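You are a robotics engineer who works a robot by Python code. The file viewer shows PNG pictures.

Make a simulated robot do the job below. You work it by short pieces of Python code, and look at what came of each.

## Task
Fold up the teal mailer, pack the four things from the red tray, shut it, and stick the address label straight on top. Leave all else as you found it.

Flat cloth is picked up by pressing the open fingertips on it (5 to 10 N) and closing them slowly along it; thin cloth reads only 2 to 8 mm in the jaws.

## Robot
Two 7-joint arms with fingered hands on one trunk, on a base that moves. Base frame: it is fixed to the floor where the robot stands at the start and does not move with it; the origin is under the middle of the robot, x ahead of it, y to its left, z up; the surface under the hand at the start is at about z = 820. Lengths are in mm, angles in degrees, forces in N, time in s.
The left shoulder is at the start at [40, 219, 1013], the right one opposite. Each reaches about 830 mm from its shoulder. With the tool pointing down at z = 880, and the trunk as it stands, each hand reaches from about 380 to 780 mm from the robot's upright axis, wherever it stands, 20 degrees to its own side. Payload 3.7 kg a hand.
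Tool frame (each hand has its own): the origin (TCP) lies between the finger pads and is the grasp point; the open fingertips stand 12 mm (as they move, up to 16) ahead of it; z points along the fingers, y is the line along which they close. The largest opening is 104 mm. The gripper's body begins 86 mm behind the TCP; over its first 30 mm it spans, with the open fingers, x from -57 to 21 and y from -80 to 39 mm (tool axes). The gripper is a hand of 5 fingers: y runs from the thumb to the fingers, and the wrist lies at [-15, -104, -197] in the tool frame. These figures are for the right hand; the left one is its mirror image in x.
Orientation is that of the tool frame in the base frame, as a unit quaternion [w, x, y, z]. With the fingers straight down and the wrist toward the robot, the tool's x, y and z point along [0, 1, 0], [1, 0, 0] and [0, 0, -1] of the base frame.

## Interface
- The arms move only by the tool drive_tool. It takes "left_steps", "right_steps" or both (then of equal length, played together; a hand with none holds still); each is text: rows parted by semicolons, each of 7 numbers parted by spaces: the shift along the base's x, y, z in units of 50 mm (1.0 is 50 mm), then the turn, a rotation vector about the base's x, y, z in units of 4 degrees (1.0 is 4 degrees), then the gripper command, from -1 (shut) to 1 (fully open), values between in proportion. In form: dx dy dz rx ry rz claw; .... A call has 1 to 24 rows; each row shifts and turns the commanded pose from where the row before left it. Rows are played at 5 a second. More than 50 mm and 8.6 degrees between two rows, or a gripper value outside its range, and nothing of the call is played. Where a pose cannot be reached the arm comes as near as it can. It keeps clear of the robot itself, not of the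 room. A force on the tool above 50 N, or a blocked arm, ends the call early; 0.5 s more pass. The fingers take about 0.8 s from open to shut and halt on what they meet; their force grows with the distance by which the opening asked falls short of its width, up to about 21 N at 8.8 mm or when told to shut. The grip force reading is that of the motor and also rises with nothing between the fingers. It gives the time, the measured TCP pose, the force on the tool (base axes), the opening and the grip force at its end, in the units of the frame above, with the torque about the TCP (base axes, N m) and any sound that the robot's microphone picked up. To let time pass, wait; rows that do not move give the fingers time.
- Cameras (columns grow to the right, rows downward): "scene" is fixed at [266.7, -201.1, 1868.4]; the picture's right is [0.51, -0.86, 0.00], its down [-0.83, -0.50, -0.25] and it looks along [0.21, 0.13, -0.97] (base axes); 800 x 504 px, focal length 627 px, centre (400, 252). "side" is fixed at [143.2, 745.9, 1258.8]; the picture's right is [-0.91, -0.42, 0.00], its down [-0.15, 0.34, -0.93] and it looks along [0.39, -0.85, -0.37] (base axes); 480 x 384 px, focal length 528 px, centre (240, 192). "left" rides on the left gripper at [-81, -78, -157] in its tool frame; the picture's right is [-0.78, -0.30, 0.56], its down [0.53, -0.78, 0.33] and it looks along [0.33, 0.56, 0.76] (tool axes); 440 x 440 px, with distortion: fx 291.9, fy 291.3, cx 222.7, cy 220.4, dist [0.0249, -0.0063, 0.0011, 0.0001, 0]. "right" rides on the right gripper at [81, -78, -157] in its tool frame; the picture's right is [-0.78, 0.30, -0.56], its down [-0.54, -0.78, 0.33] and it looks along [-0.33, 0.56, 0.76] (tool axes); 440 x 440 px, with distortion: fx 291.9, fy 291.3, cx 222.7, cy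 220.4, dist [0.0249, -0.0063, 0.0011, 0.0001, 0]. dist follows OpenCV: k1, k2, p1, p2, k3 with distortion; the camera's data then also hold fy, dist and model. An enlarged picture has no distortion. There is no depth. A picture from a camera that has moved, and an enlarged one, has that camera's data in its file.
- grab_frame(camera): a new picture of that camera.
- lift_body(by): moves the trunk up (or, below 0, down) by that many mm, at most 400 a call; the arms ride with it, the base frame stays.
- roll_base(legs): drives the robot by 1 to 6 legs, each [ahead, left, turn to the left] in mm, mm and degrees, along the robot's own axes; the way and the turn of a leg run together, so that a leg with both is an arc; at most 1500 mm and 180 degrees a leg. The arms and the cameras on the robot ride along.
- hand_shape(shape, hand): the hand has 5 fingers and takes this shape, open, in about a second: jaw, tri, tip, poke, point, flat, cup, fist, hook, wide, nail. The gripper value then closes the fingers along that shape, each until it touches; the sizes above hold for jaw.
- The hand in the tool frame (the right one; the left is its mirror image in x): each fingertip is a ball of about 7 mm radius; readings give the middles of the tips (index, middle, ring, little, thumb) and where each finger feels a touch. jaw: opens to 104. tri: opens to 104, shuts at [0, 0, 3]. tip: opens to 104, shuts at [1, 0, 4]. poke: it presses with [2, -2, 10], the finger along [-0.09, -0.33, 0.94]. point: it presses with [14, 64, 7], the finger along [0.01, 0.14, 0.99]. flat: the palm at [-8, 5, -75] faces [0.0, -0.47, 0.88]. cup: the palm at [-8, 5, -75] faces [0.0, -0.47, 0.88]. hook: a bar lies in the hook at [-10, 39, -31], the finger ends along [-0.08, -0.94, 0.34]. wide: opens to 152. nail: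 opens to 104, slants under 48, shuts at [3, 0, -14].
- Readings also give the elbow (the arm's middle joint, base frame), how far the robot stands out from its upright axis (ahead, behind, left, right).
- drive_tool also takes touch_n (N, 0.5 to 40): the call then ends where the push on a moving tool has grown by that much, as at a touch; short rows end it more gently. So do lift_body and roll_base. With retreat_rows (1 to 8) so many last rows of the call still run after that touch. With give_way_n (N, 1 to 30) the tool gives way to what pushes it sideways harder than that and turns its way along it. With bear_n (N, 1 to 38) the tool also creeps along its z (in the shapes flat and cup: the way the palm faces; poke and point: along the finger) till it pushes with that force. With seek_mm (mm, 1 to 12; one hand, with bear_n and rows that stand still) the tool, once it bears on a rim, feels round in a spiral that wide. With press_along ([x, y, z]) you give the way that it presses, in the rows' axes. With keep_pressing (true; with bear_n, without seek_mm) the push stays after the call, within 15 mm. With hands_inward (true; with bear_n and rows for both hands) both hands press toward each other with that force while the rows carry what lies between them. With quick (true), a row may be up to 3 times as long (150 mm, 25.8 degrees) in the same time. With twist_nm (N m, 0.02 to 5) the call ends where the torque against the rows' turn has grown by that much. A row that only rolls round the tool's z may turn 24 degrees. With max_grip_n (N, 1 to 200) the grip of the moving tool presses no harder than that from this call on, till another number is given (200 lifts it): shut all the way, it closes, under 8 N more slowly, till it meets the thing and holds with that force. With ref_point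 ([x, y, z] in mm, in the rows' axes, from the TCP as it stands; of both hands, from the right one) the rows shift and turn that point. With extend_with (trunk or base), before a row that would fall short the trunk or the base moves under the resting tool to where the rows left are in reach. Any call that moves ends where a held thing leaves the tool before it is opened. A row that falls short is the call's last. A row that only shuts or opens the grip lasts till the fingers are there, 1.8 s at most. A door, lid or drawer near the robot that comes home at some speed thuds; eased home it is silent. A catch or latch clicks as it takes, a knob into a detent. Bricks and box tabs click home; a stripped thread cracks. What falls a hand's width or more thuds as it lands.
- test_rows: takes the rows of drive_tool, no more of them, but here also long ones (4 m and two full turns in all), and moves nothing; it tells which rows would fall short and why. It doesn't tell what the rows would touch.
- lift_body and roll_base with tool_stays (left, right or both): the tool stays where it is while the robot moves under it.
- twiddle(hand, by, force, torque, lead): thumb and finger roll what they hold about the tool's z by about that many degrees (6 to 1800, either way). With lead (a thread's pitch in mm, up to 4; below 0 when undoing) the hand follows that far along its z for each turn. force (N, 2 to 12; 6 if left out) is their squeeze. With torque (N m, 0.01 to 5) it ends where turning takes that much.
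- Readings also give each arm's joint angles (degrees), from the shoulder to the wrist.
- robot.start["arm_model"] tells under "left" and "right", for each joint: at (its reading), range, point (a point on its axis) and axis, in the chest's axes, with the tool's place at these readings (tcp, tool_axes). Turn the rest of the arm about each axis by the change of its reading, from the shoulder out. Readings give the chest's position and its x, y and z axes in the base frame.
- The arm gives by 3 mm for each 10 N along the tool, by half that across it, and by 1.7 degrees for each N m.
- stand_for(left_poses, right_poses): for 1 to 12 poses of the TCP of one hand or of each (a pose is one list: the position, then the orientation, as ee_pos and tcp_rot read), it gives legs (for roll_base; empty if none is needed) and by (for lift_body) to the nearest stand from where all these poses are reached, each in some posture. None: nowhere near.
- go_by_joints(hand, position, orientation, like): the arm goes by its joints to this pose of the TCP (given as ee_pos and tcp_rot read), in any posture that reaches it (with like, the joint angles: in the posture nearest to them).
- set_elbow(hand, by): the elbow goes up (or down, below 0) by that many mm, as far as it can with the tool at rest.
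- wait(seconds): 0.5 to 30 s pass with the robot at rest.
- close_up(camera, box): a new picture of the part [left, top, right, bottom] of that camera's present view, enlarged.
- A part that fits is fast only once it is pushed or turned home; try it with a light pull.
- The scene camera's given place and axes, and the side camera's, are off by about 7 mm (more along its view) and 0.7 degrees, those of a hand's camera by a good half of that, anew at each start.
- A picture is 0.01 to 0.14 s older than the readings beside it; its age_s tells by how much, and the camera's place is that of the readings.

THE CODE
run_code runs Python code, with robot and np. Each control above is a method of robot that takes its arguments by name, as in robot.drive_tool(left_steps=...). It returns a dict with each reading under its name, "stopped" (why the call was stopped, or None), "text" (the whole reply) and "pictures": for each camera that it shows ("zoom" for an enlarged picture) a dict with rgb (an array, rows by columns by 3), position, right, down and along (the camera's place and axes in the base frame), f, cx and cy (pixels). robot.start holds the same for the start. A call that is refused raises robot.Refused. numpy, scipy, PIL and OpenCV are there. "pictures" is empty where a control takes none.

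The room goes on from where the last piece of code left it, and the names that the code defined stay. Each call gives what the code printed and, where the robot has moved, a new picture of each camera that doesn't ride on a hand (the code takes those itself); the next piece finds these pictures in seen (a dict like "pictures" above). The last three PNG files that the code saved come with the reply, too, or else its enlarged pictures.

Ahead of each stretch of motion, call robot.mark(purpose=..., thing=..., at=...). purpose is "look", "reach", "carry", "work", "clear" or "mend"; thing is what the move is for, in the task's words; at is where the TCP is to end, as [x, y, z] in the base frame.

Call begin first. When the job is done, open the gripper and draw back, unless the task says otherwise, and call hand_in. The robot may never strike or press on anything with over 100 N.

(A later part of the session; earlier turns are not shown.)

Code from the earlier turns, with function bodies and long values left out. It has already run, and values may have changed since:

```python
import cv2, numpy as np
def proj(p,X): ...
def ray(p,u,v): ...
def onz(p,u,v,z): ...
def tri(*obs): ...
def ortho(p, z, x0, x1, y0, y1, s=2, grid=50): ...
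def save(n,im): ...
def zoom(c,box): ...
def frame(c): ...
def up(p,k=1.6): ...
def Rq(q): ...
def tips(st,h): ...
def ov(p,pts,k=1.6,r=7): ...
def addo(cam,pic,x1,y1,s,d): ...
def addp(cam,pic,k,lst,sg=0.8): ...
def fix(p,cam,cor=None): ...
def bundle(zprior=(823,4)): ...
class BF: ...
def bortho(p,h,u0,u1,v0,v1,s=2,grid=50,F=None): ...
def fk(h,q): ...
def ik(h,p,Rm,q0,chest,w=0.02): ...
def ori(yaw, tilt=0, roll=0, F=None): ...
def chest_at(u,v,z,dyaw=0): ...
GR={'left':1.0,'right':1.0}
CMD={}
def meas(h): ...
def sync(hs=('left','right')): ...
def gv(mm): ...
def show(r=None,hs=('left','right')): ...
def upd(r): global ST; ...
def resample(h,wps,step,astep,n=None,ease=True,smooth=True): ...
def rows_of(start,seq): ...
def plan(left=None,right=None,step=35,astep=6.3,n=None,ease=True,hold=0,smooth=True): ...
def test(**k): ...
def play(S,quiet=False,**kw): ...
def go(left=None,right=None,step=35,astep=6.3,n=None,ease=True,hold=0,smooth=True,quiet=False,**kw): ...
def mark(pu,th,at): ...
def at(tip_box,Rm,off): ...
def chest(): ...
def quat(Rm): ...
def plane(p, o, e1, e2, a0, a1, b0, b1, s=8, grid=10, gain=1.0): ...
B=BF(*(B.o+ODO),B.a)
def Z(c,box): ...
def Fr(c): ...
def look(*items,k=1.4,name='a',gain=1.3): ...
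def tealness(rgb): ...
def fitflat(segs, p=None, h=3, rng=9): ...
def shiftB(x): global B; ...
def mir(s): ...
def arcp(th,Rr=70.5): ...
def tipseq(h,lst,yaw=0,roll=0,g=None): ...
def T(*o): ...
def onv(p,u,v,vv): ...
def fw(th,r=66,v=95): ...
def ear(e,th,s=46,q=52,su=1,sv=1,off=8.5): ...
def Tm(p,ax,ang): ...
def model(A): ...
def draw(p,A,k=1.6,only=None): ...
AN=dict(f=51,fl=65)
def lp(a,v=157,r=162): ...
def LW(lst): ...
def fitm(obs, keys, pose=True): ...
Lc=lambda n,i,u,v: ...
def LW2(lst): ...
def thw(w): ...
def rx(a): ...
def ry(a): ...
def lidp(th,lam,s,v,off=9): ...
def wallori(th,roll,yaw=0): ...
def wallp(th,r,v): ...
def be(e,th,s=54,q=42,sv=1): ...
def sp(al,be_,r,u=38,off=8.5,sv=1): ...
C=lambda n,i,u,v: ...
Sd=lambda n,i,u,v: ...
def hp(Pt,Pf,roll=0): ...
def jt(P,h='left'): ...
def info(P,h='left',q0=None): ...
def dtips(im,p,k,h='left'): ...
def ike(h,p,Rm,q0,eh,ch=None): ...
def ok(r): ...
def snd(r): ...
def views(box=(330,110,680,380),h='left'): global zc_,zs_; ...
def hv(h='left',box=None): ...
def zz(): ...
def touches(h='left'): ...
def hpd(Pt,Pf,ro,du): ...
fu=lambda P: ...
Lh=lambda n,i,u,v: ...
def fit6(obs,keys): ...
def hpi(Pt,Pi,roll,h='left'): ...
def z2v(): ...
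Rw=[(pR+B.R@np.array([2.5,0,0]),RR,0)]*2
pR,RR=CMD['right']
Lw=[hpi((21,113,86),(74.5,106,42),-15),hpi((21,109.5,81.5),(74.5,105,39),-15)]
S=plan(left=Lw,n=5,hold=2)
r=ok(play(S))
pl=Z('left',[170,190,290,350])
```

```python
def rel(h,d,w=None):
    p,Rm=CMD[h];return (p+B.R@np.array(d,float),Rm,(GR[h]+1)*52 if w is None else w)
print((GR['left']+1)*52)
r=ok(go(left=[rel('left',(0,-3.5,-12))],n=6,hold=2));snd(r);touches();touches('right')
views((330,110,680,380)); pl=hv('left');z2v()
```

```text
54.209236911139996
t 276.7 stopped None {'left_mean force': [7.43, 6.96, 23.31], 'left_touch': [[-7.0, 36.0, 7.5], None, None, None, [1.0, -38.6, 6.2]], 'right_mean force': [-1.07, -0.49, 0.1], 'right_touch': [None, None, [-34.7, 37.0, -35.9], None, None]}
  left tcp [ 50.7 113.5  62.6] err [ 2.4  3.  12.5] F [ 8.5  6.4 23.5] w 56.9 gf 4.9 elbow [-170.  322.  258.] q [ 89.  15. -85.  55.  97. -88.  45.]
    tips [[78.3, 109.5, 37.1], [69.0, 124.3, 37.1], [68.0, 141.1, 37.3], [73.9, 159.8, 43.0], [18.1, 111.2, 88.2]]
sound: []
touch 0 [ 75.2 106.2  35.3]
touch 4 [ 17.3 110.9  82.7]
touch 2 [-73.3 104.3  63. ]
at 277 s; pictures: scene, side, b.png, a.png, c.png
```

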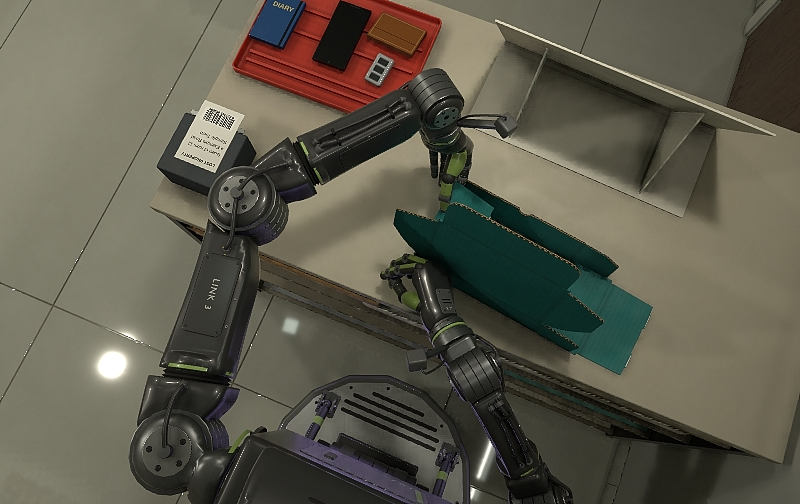

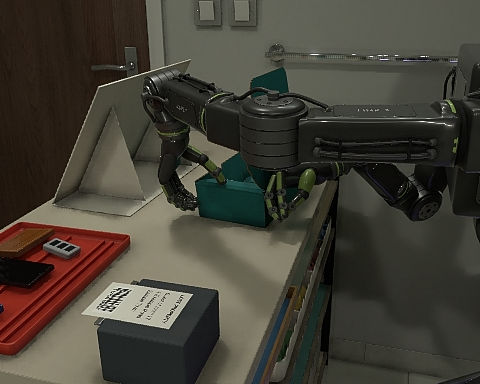

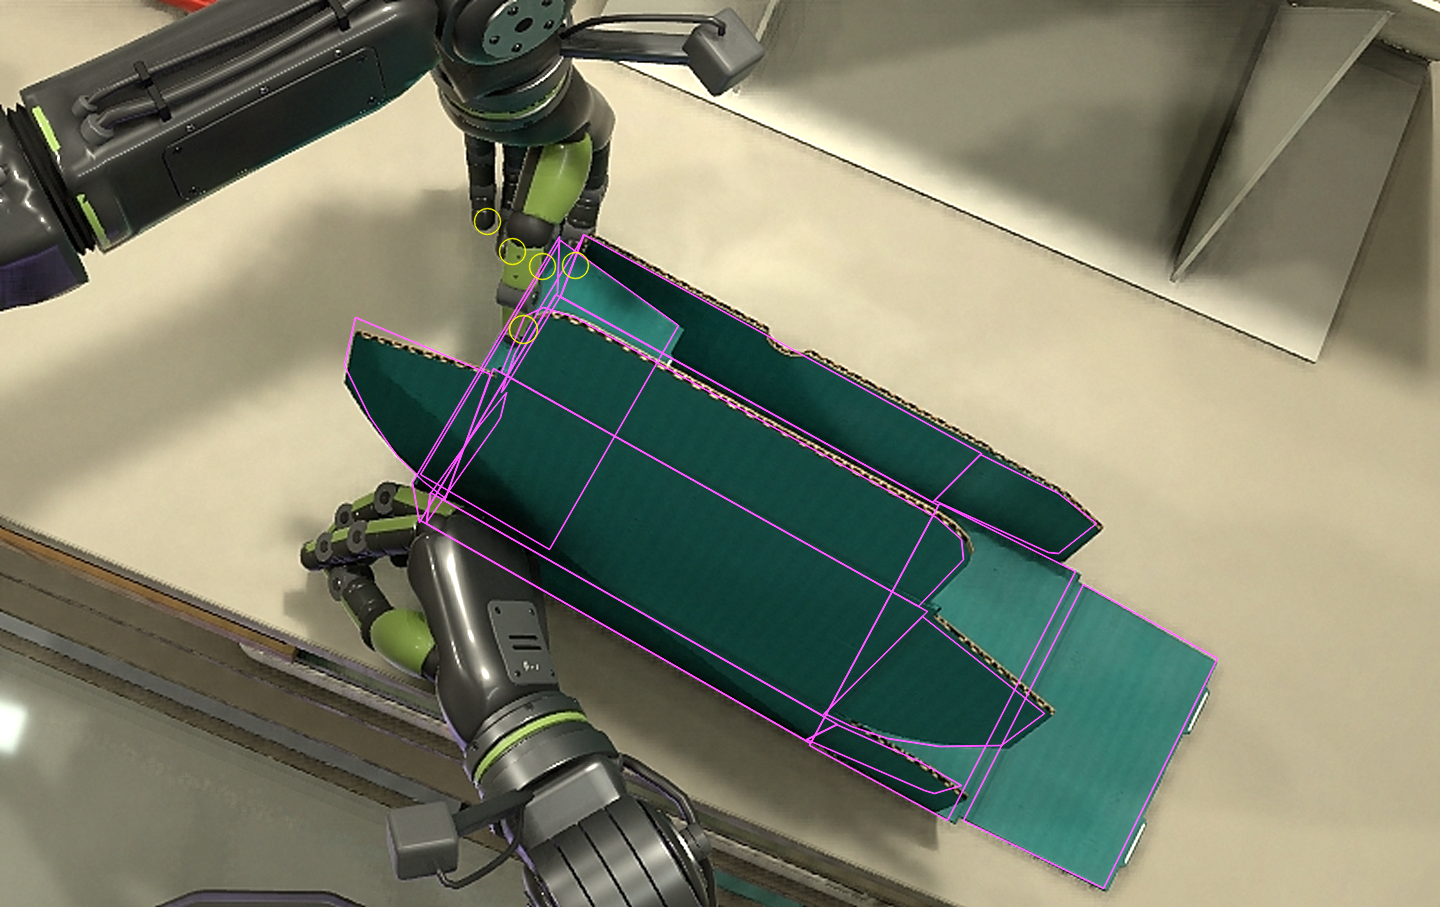

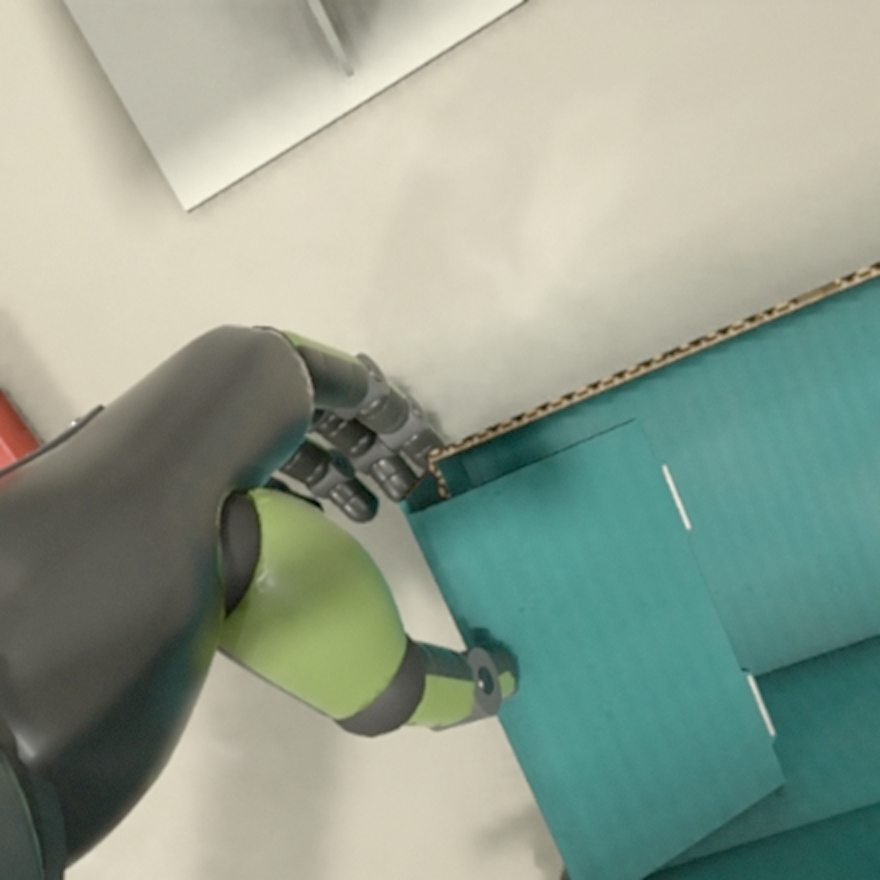

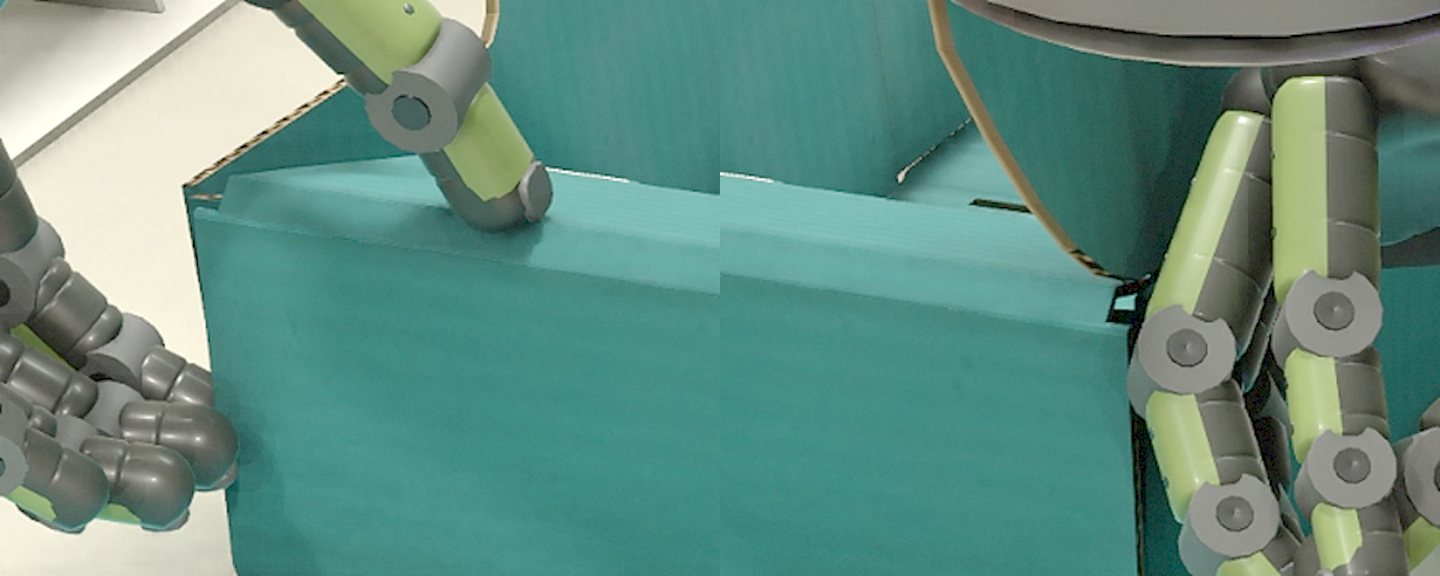

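```python
pr=Fr('right');X=B.w([-70,110,80]);print(proj(pr,X),proj(Fr('left'),X),B.l(pr['position']))
c=proj(pr,X)[0];z=Z('right',[int(c[0]-45),int(c[1]-45),int(c[0]+45),int(c[1]+45)])
save('a',np.clip(255*(np.hstack([up(pr,2),up(z,2)])/255.)**.5*1.3,0,255))
pl=Z('left',[280,340,420,440]);save('b',np.clip(255*(up(pl,2)/255.)**.5*1.3,0,255))
z3=Z('side',[245,175,275,205]);save('c',np.clip(255*(up(z3,2)/255.)**.45*1.4,0,255))
```

```text
[[305.4 209.8]] [[301.8 450.5]] [-224.8   36.6  186.9]
at 277 s; pictures: a.png, b.png, c.png
```

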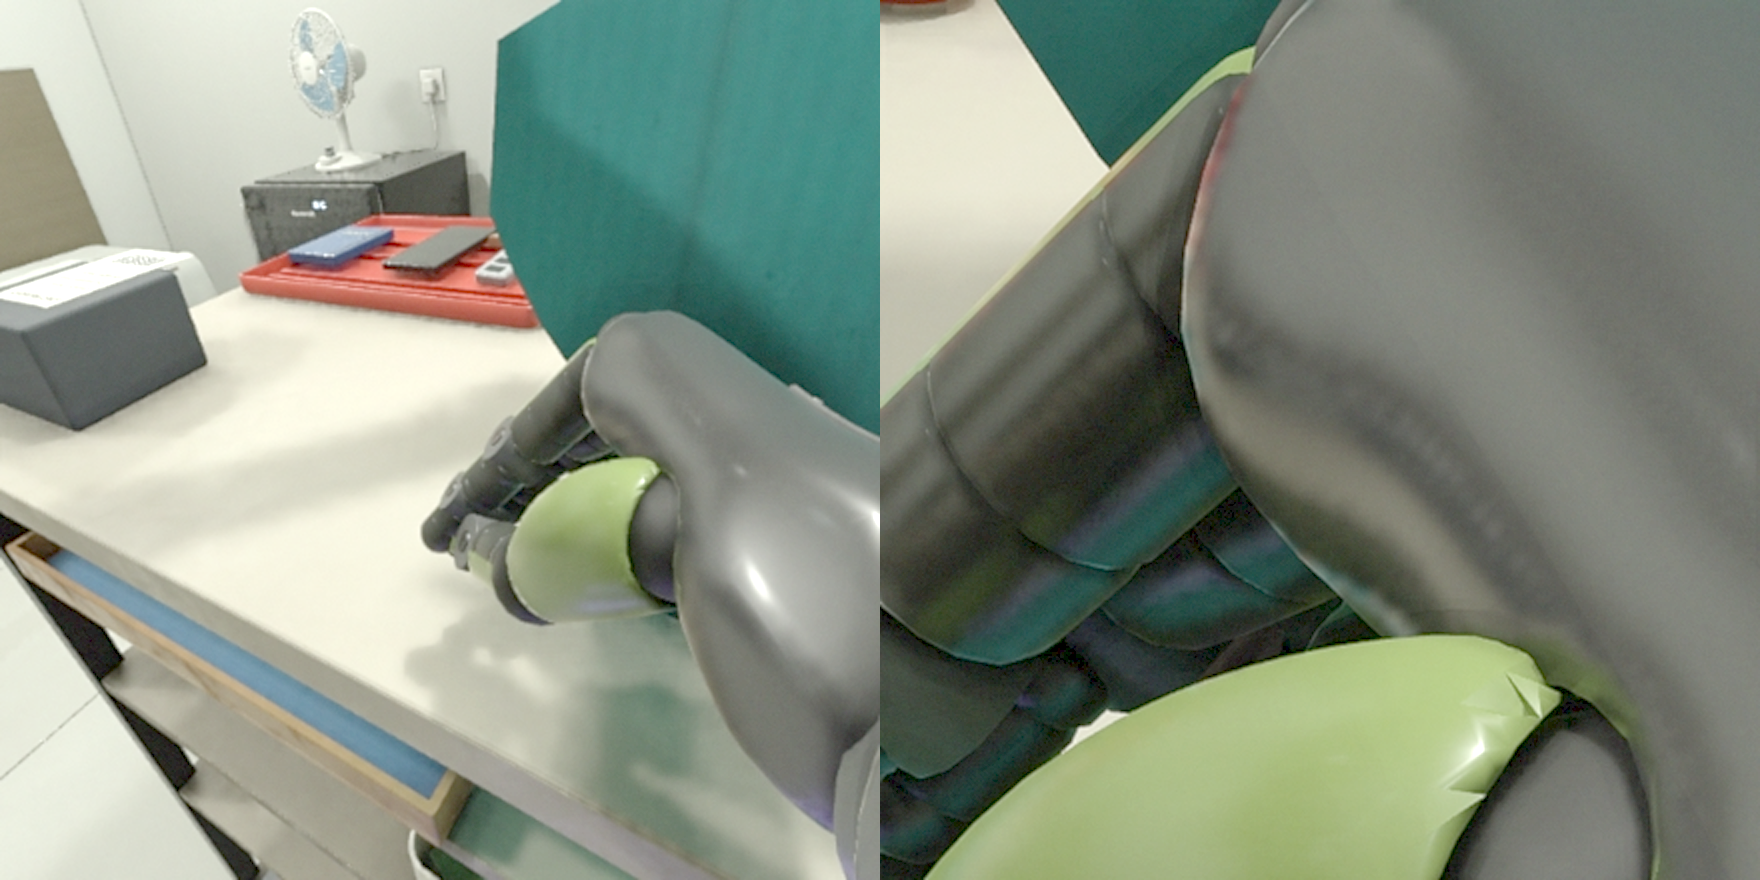

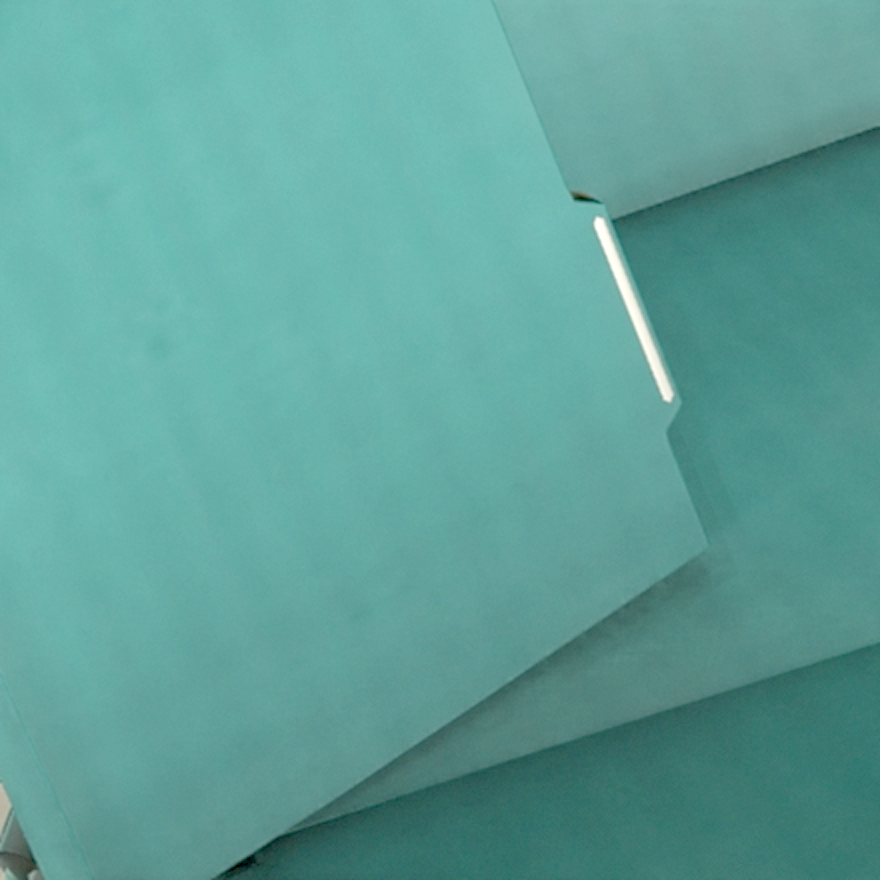

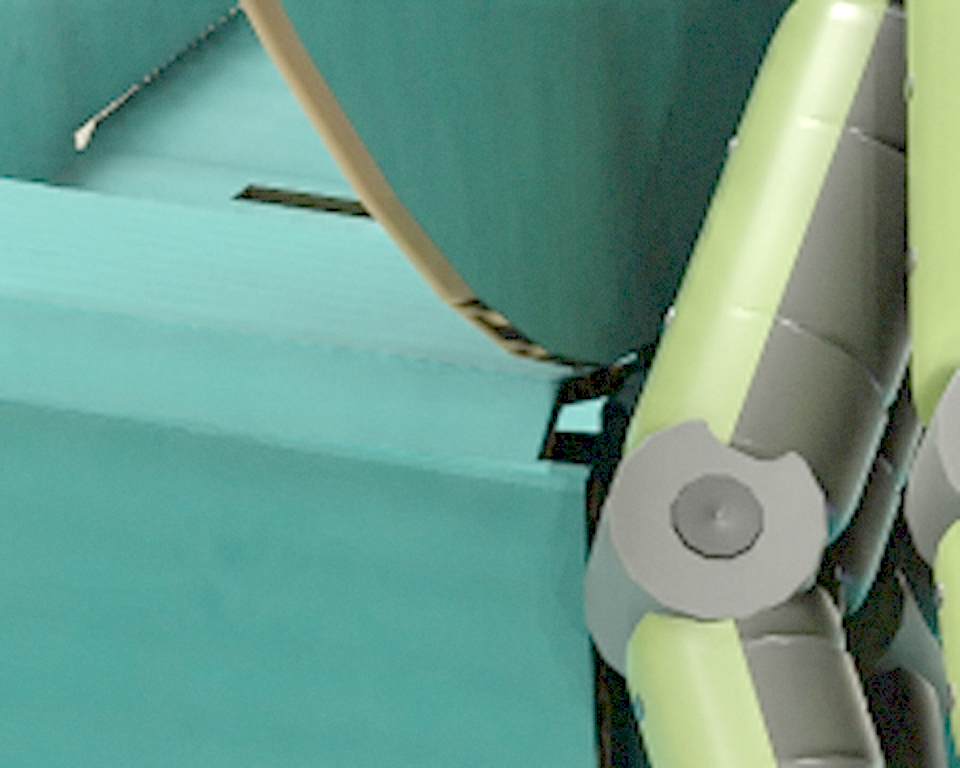

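```python
r=ok(go(right=[rel('right',(-4.5,-3,0),0)],n=3,hold=2));show();snd(r);touches();touches('right')
views((330,110,680,380)); pl=hv('left');z2v()
```

```text
t 277.8 stopped None {'left_mean force': [6.53, 5.32, 22.02], 'left_touch': [[-6.9, 34.8, 6.9], None, None, None, [-0.9, -39.0, 5.5]], 'right_mean force': [-0.42, 0.15, -0.16]}
  right tcp [-127.4  135.1   53.5] err [0.  1.5 0.1] F [ 0.  -0.4 -0.7] w 0.2 gf 21.0 elbow [-316. -268.  -35.] q [ 14.  14. -41. 130.  20. -58.  53.]
    tips [[-129.4, 139.5, 54.1], [-116.3, 134.8, 44.0], [-112.0, 121.1, 34.6], [-102.8, 104.8, 33.0], [-122.5, 133.5, 50.3]]
t 277.8 stopped None {'left_mean force': [6.53, 5.32, 22.02], 'left_touch': [[-6.9, 34.8, 6.9], None, None, None, [-0.9, -39.0, 5.5]], 'right_mean force': [-0.42, 0.15, -0.16]}
  left tcp [ 50.9 113.2  62.6] err [ 2.6  2.7 12.5] F [ 6.5  5.  22.4] w 57.6 gf 5.1 elbow [-170.  322.  258.] q [ 89.  15. -85.  55.  97. -88.  45.]
    tips [[77.9, 108.4, 36.5], [69.3, 124.0, 37.1], [68.3, 140.8, 37.4], [74.3, 159.5, 43.1], [18.3, 109.7, 88.3]]
  right tcp [-127.4  135.1   53.5] err [0.  1.5 0.1] F [ 0.  -0.4 -0.7] w 0.2 gf 21.0 elbow [-316. -268.  -35.] q [ 14.  14. -41. 130.  20. -58.  53.]
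    tips [[-129.4, 139.5, 54.1], [-116.3, 134.8, 44.0], [-112.0, 121.1, 34.6], [-102.8, 104.8, 33.0], [-122.5, 133.5, 50.3]]
sound: []
touch 0 [ 74.8 106.1  36.4]
touch 4 [ 18.1 109.1  83.9]
at 278 s; pictures: scene, side, b.png, a.png, c.png
```

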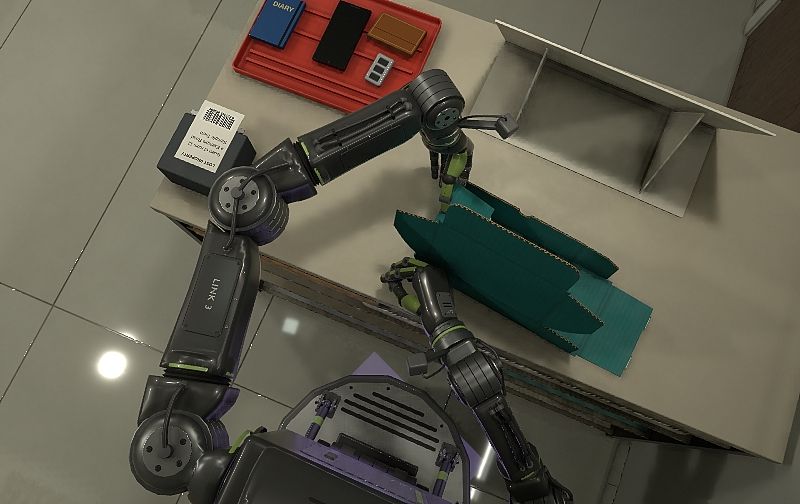

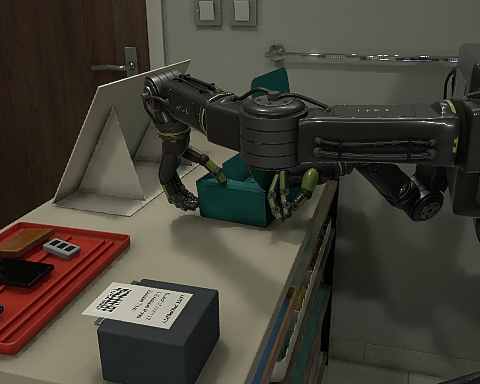

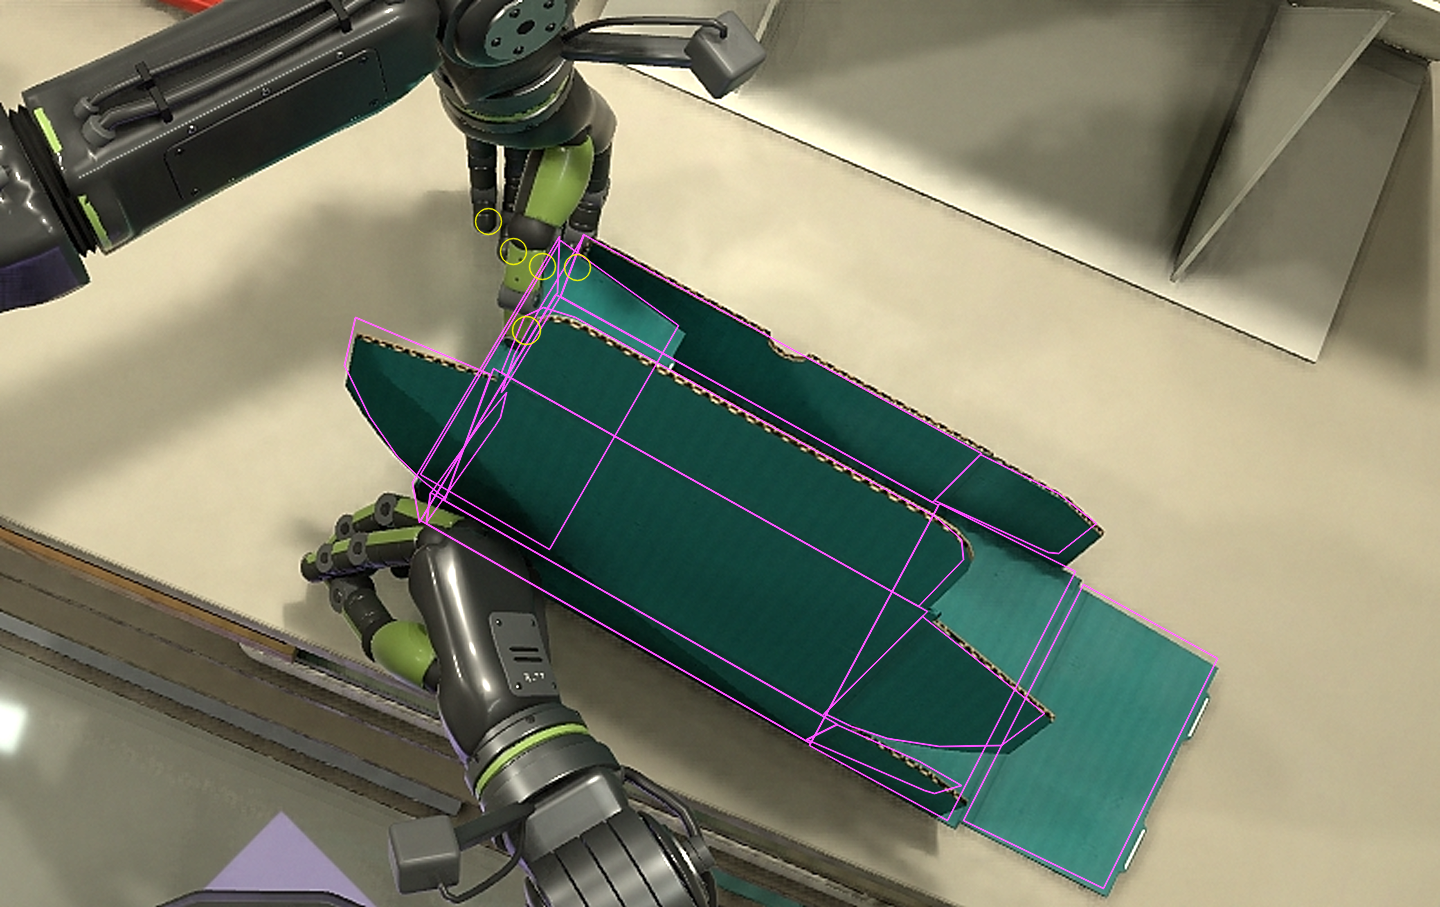

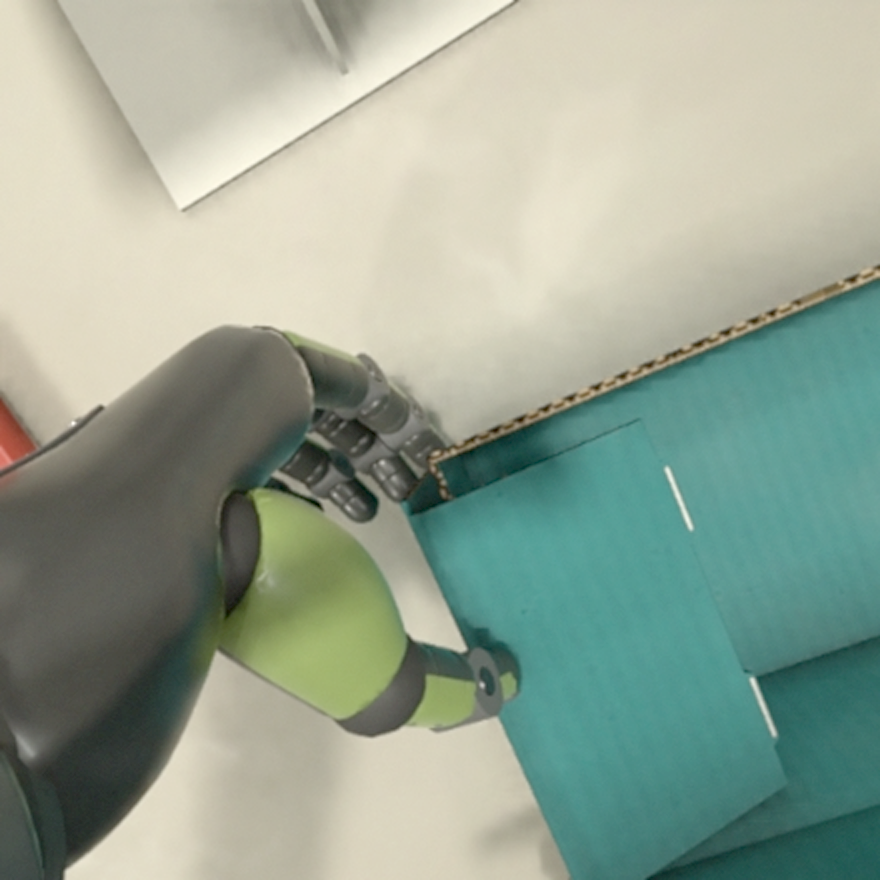

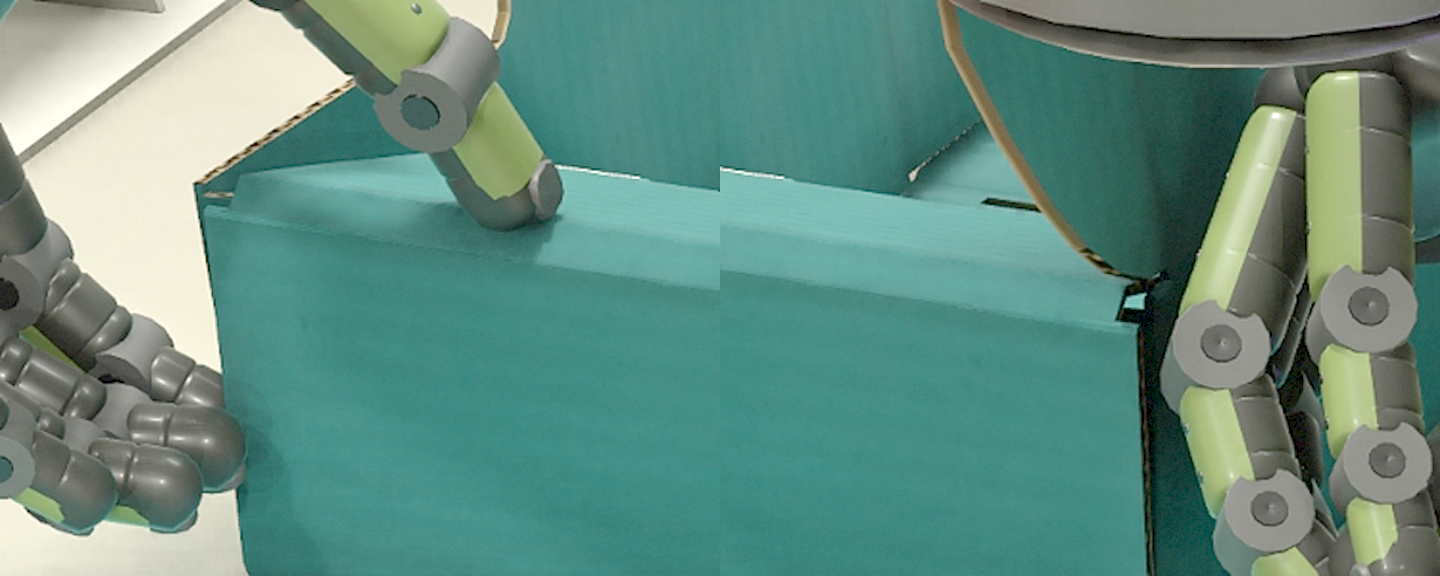

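```python
shiftB([-0.7,-1.2,-0.2])
print(jt((CMD['left'][0],CMD['left'][1],54.2)).round(1).tolist())
Lw=[hpi((20.5,112,76),(82,110,37),-15),hpi((20,116,79),(94,108,40),-15),hpi((20,117,79.5),(95,97,41),-15),hpi((20.5,117,79.5),(84,96,42),-15),hpi((21,116.5,79.5),(75,96,43),-15)]
info(Lw[-1])
robot.mark(purpose='mend',thing='teal mailer: free inner wall from the slit under the wing',at=Lw[-1][0].tolist())
r=ok(go(left=Lw,n=12,hold=2));show();snd(r);touches();touches('right')
views((330,110,680,380)); pl=hv('left');z2v()
```

```text
[[74.2, 106.8, 27.0], [70.1, 122.9, 23.2], [69.5, 139.8, 22.3], [74.2, 159.0, 31.0], [20.8, 109.4, 69.8], [82.5, 179.6, 260.1], [100.3, 77.5, 232.9]]
w 54 [[75, 96, 43], [77, 112, 39], [82, 129, 38], [91, 146, 47], [21, 117, 80], [82, 169, 276], [69, 66, 250]] q [89, 15, -84, 57, 96, -85, 29] e 0.0 elb [-169.  319.  258.]
t 280.7 stopped None {'left_mean force': [3.59, 1.12, 6.8], 'left_touch': [[-5.1, 33.8, 6.8], None, None, None, [0.6, -40.7, 7.3]], 'right_mean force': [-0.92, -0.3, 0.34], 'right_touch': [None, None, [-34.7, 37.2, -34.3], None, None]}
  left tcp [ 50.6 108.7  66.8] err [ 0.3 -0.8  3.6] F [3.2 2.1 7.2] w 65.5 gf 4.3 elbow [-170.  320.  262.] q [ 90.  15. -85.  58.  96. -86.  29.]
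    tips [[77.9, 95.8, 43.6], [82.0, 110.3, 39.0], [82.9, 128.4, 40.2], [93.8, 143.9, 46.8], [14.0, 117.2, 87.8]]
t 280.7 stopped None {'left_mean force': [3.59, 1.12, 6.8], 'left_touch': [[-5.1, 33.8, 6.8], None, None, None, [0.6, -40.7, 7.3]], 'right_mean force': [-0.92, -0.3, 0.34], 'right_touch': [None, None, [-34.7, 37.2, -34.3], None, None]}
  left tcp [ 50.6 108.7  66.8] err [ 0.3 -0.8  3.6] F [3.2 2.1 7.2] w 65.5 gf 4.3 elbow [-170.  320.  262.] q [ 90.  15. -85.  58.  96. -86.  29.]
    tips [[77.9, 95.8, 43.6], [82.0, 110.3, 39.0], [82.9, 128.4, 40.2], [93.8, 143.9, 46.8], [14.0, 117.2, 87.8]]
  right tcp [-126.6  135.6   53.6] err [0.5 1.2 0.2] F [-0.8 -0.9  0. ] w 0.2 gf 20.9 elbow [-314. -268.  -35.] q [ 14.  14. -41. 131.  20. -58.  53.]
    tips [[-128.7, 139.9, 54.2], [-115.6, 135.2, 44.2], [-111.2, 121.6, 34.7], [-101.9, 105.3, 33.2], [-121.8, 134.0, 50.4]]
sound: []
touch 0 [73.3 95.7 43.8]
touch 4 [ 13.6 117.2  83.2]
touch 2 [-75.8 102.4  62.7]
at 281 s; pictures: scene, side, b.png, a.png, c.png
```

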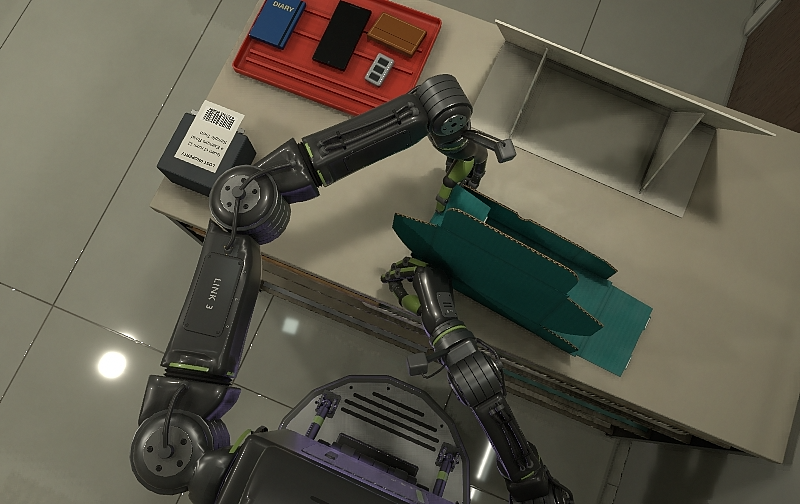

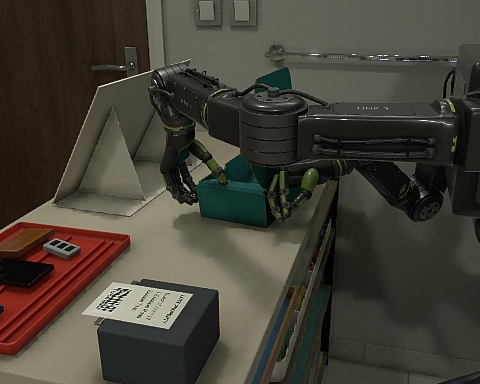

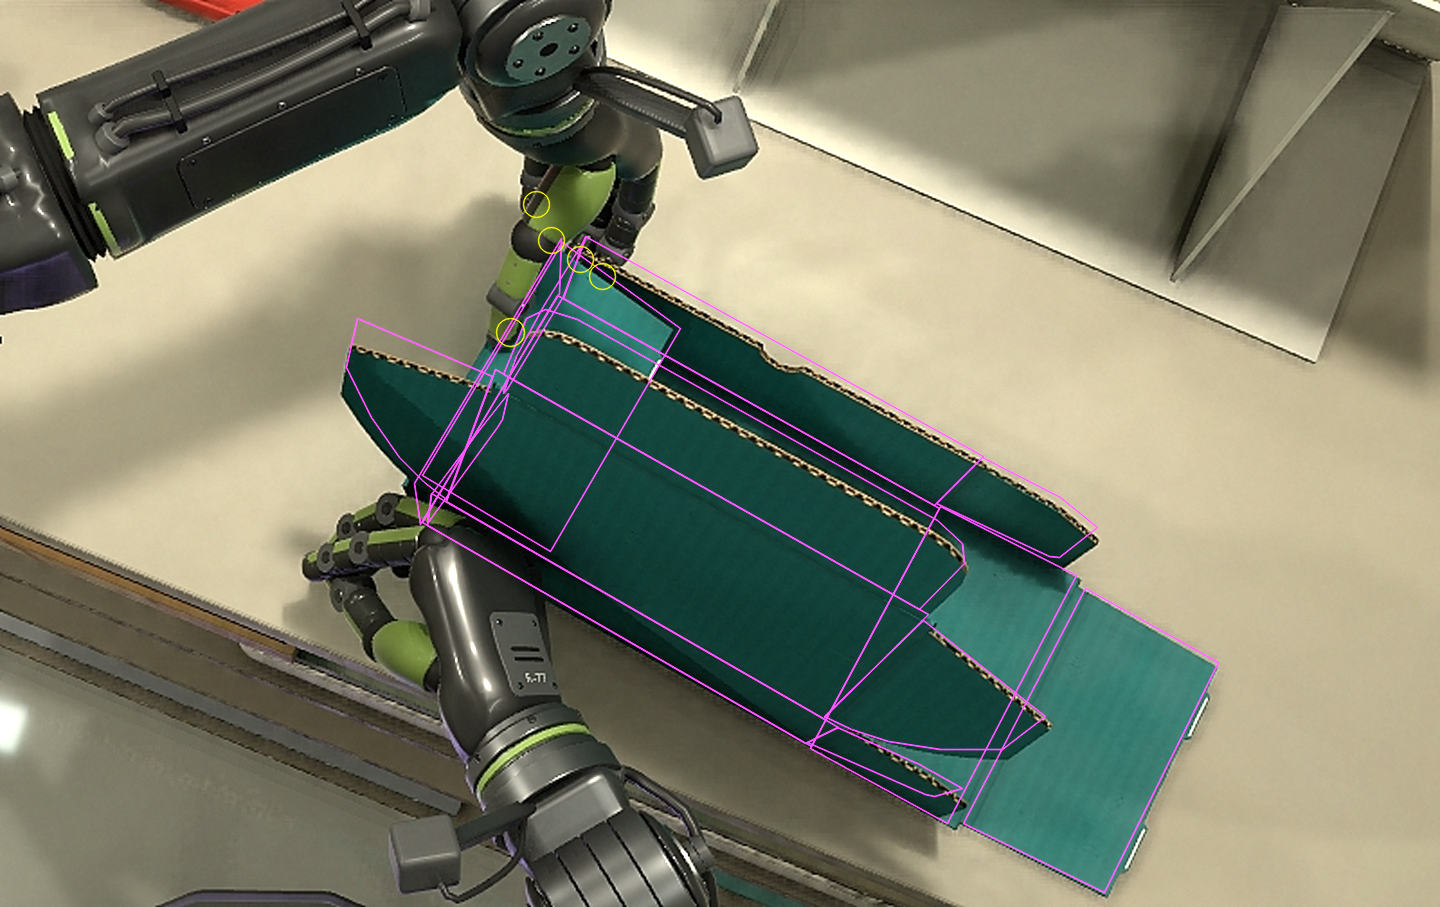

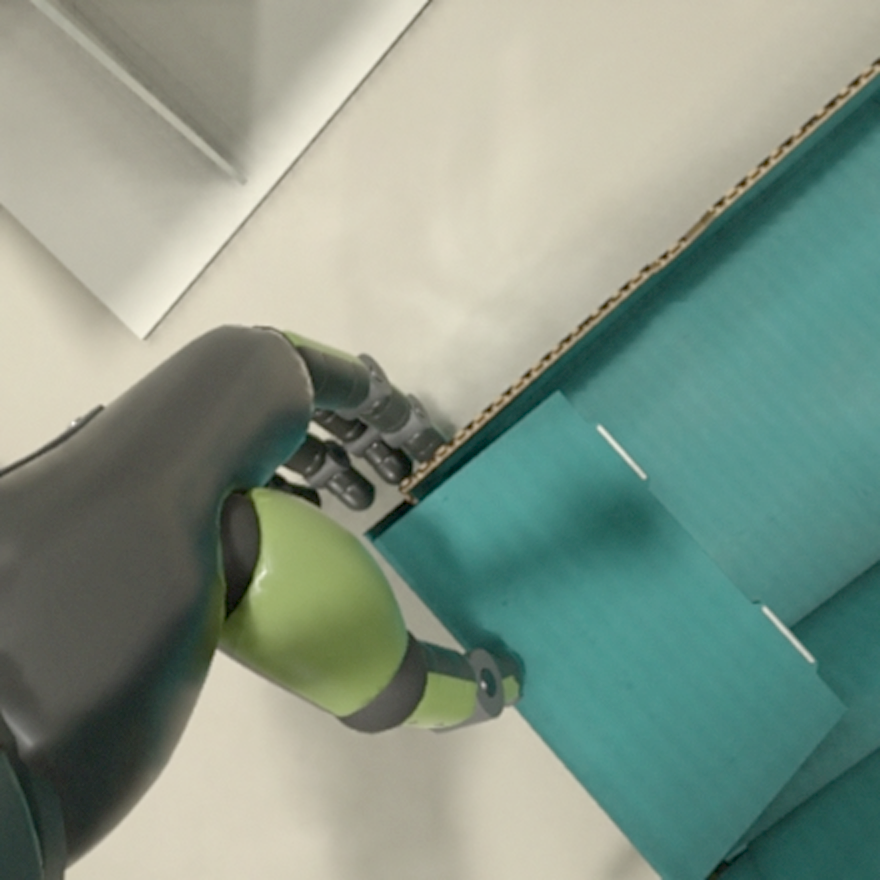

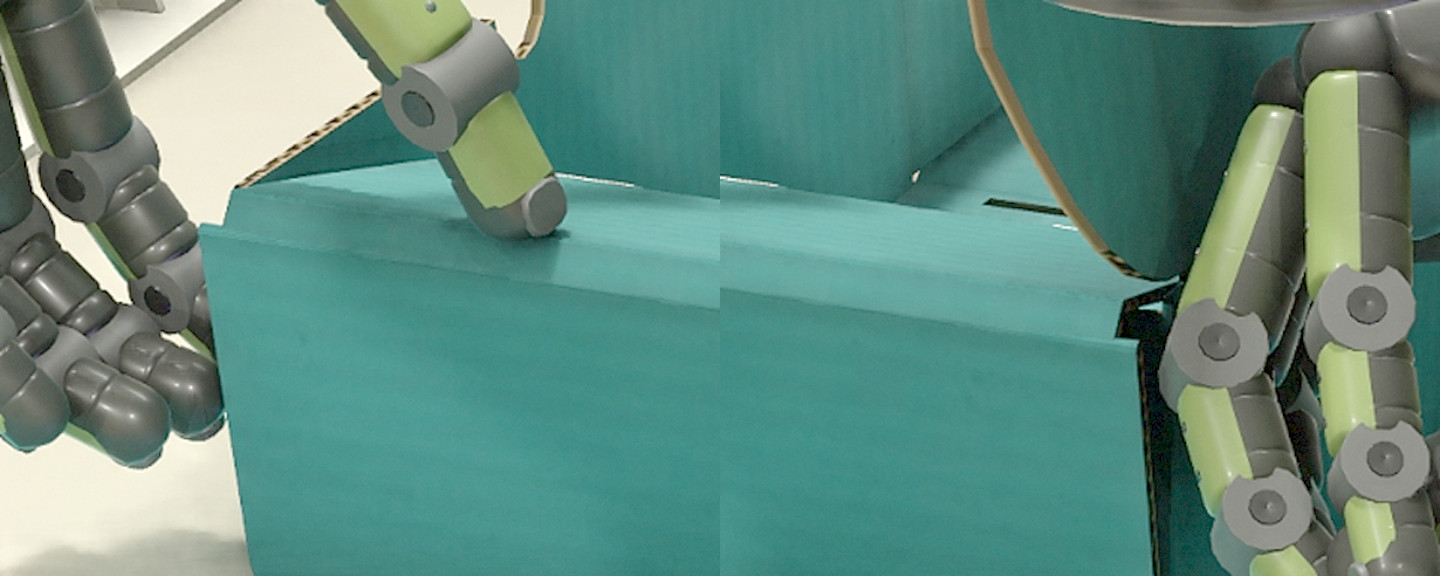

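```python
Lw=[hpi((22,114,74),(75,96,39),-15),hpi((23,108,69),(74.5,95.5,35),-15),hpi((23,103.5,64),(74,95,31),-15)]
robot.mark(purpose='work',thing='teal mailer: press top of left side wall down',at=Lw[-1][0].tolist())
r=ok(go(left=Lw,n=9,hold=2));show();snd(r);touches();touches('right')
views((330,110,680,380)); pl=hv('left');z2v()
```

```text
t 283.0 stopped None {'left_mean force': [9.18, 1.55, 18.83], 'left_touch': [[-4.7, 31.9, 7.2], None, None, None, [0.3, -47.9, 7.4]], 'right_mean force': [-1.62, -0.01, 0.7], 'right_touch': [None, None, [-35.3, 37.3, -34.5], None, None]}
  left tcp [ 51.7 103.3  60.6] err [ 1.7  0.4 11.1] F [ 9.4  1.8 18.2] w 68.9 gf 5.0 elbow [-174.  323.  258.] q [ 89.  16. -85.  60.  95. -84.  41.]
    tips [[79.8, 95.4, 36.7], [81.3, 111.1, 31.9], [78.7, 129.0, 33.2], [86.5, 146.3, 39.6], [11.4, 101.6, 86.8]]
t 283.0 stopped None {'left_mean force': [9.18, 1.55, 18.83], 'left_touch': [[-4.7, 31.9, 7.2], None, None, None, [0.3, -47.9, 7.4]], 'right_mean force': [-1.62, -0.01, 0.7], 'right_touch': [None, None, [-35.3, 37.3, -34.5], None, None]}
  left tcp [ 51.7 103.3  60.6] err [ 1.7  0.4 11.1] F [ 9.4  1.8 18.2] w 68.9 gf 5.0 elbow [-174.  323.  258.] q [ 89.  16. -85.  60.  95. -84.  41.]
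    tips [[79.8, 95.4, 36.7], [81.3, 111.1, 31.9], [78.7, 129.0, 33.2], [86.5, 146.3, 39.6], [11.4, 101.6, 86.8]]
  right tcp [-127.8  135.2   53.6] err [-0.7  0.8  0.2] F [-1.2  0.9  0.3] w 0.2 gf 20.2 elbow [-314. -268.  -35.] q [ 14.  14. -41. 131.  20. -58.  53.]
    tips [[-129.9, 139.5, 54.2], [-116.8, 134.9, 44.1], [-112.4, 121.3, 34.7], [-103.2, 105.0, 33.1], [-123.0, 133.6, 50.4]]
sound: []
touch 0 [74.1 95.5 37.6]
touch 4 [  8.3 104.3  82.2]
touch 2 [-76.7 101.5  62.2]
at 283 s; pictures: scene, side, b.png, a.png, c.png
```

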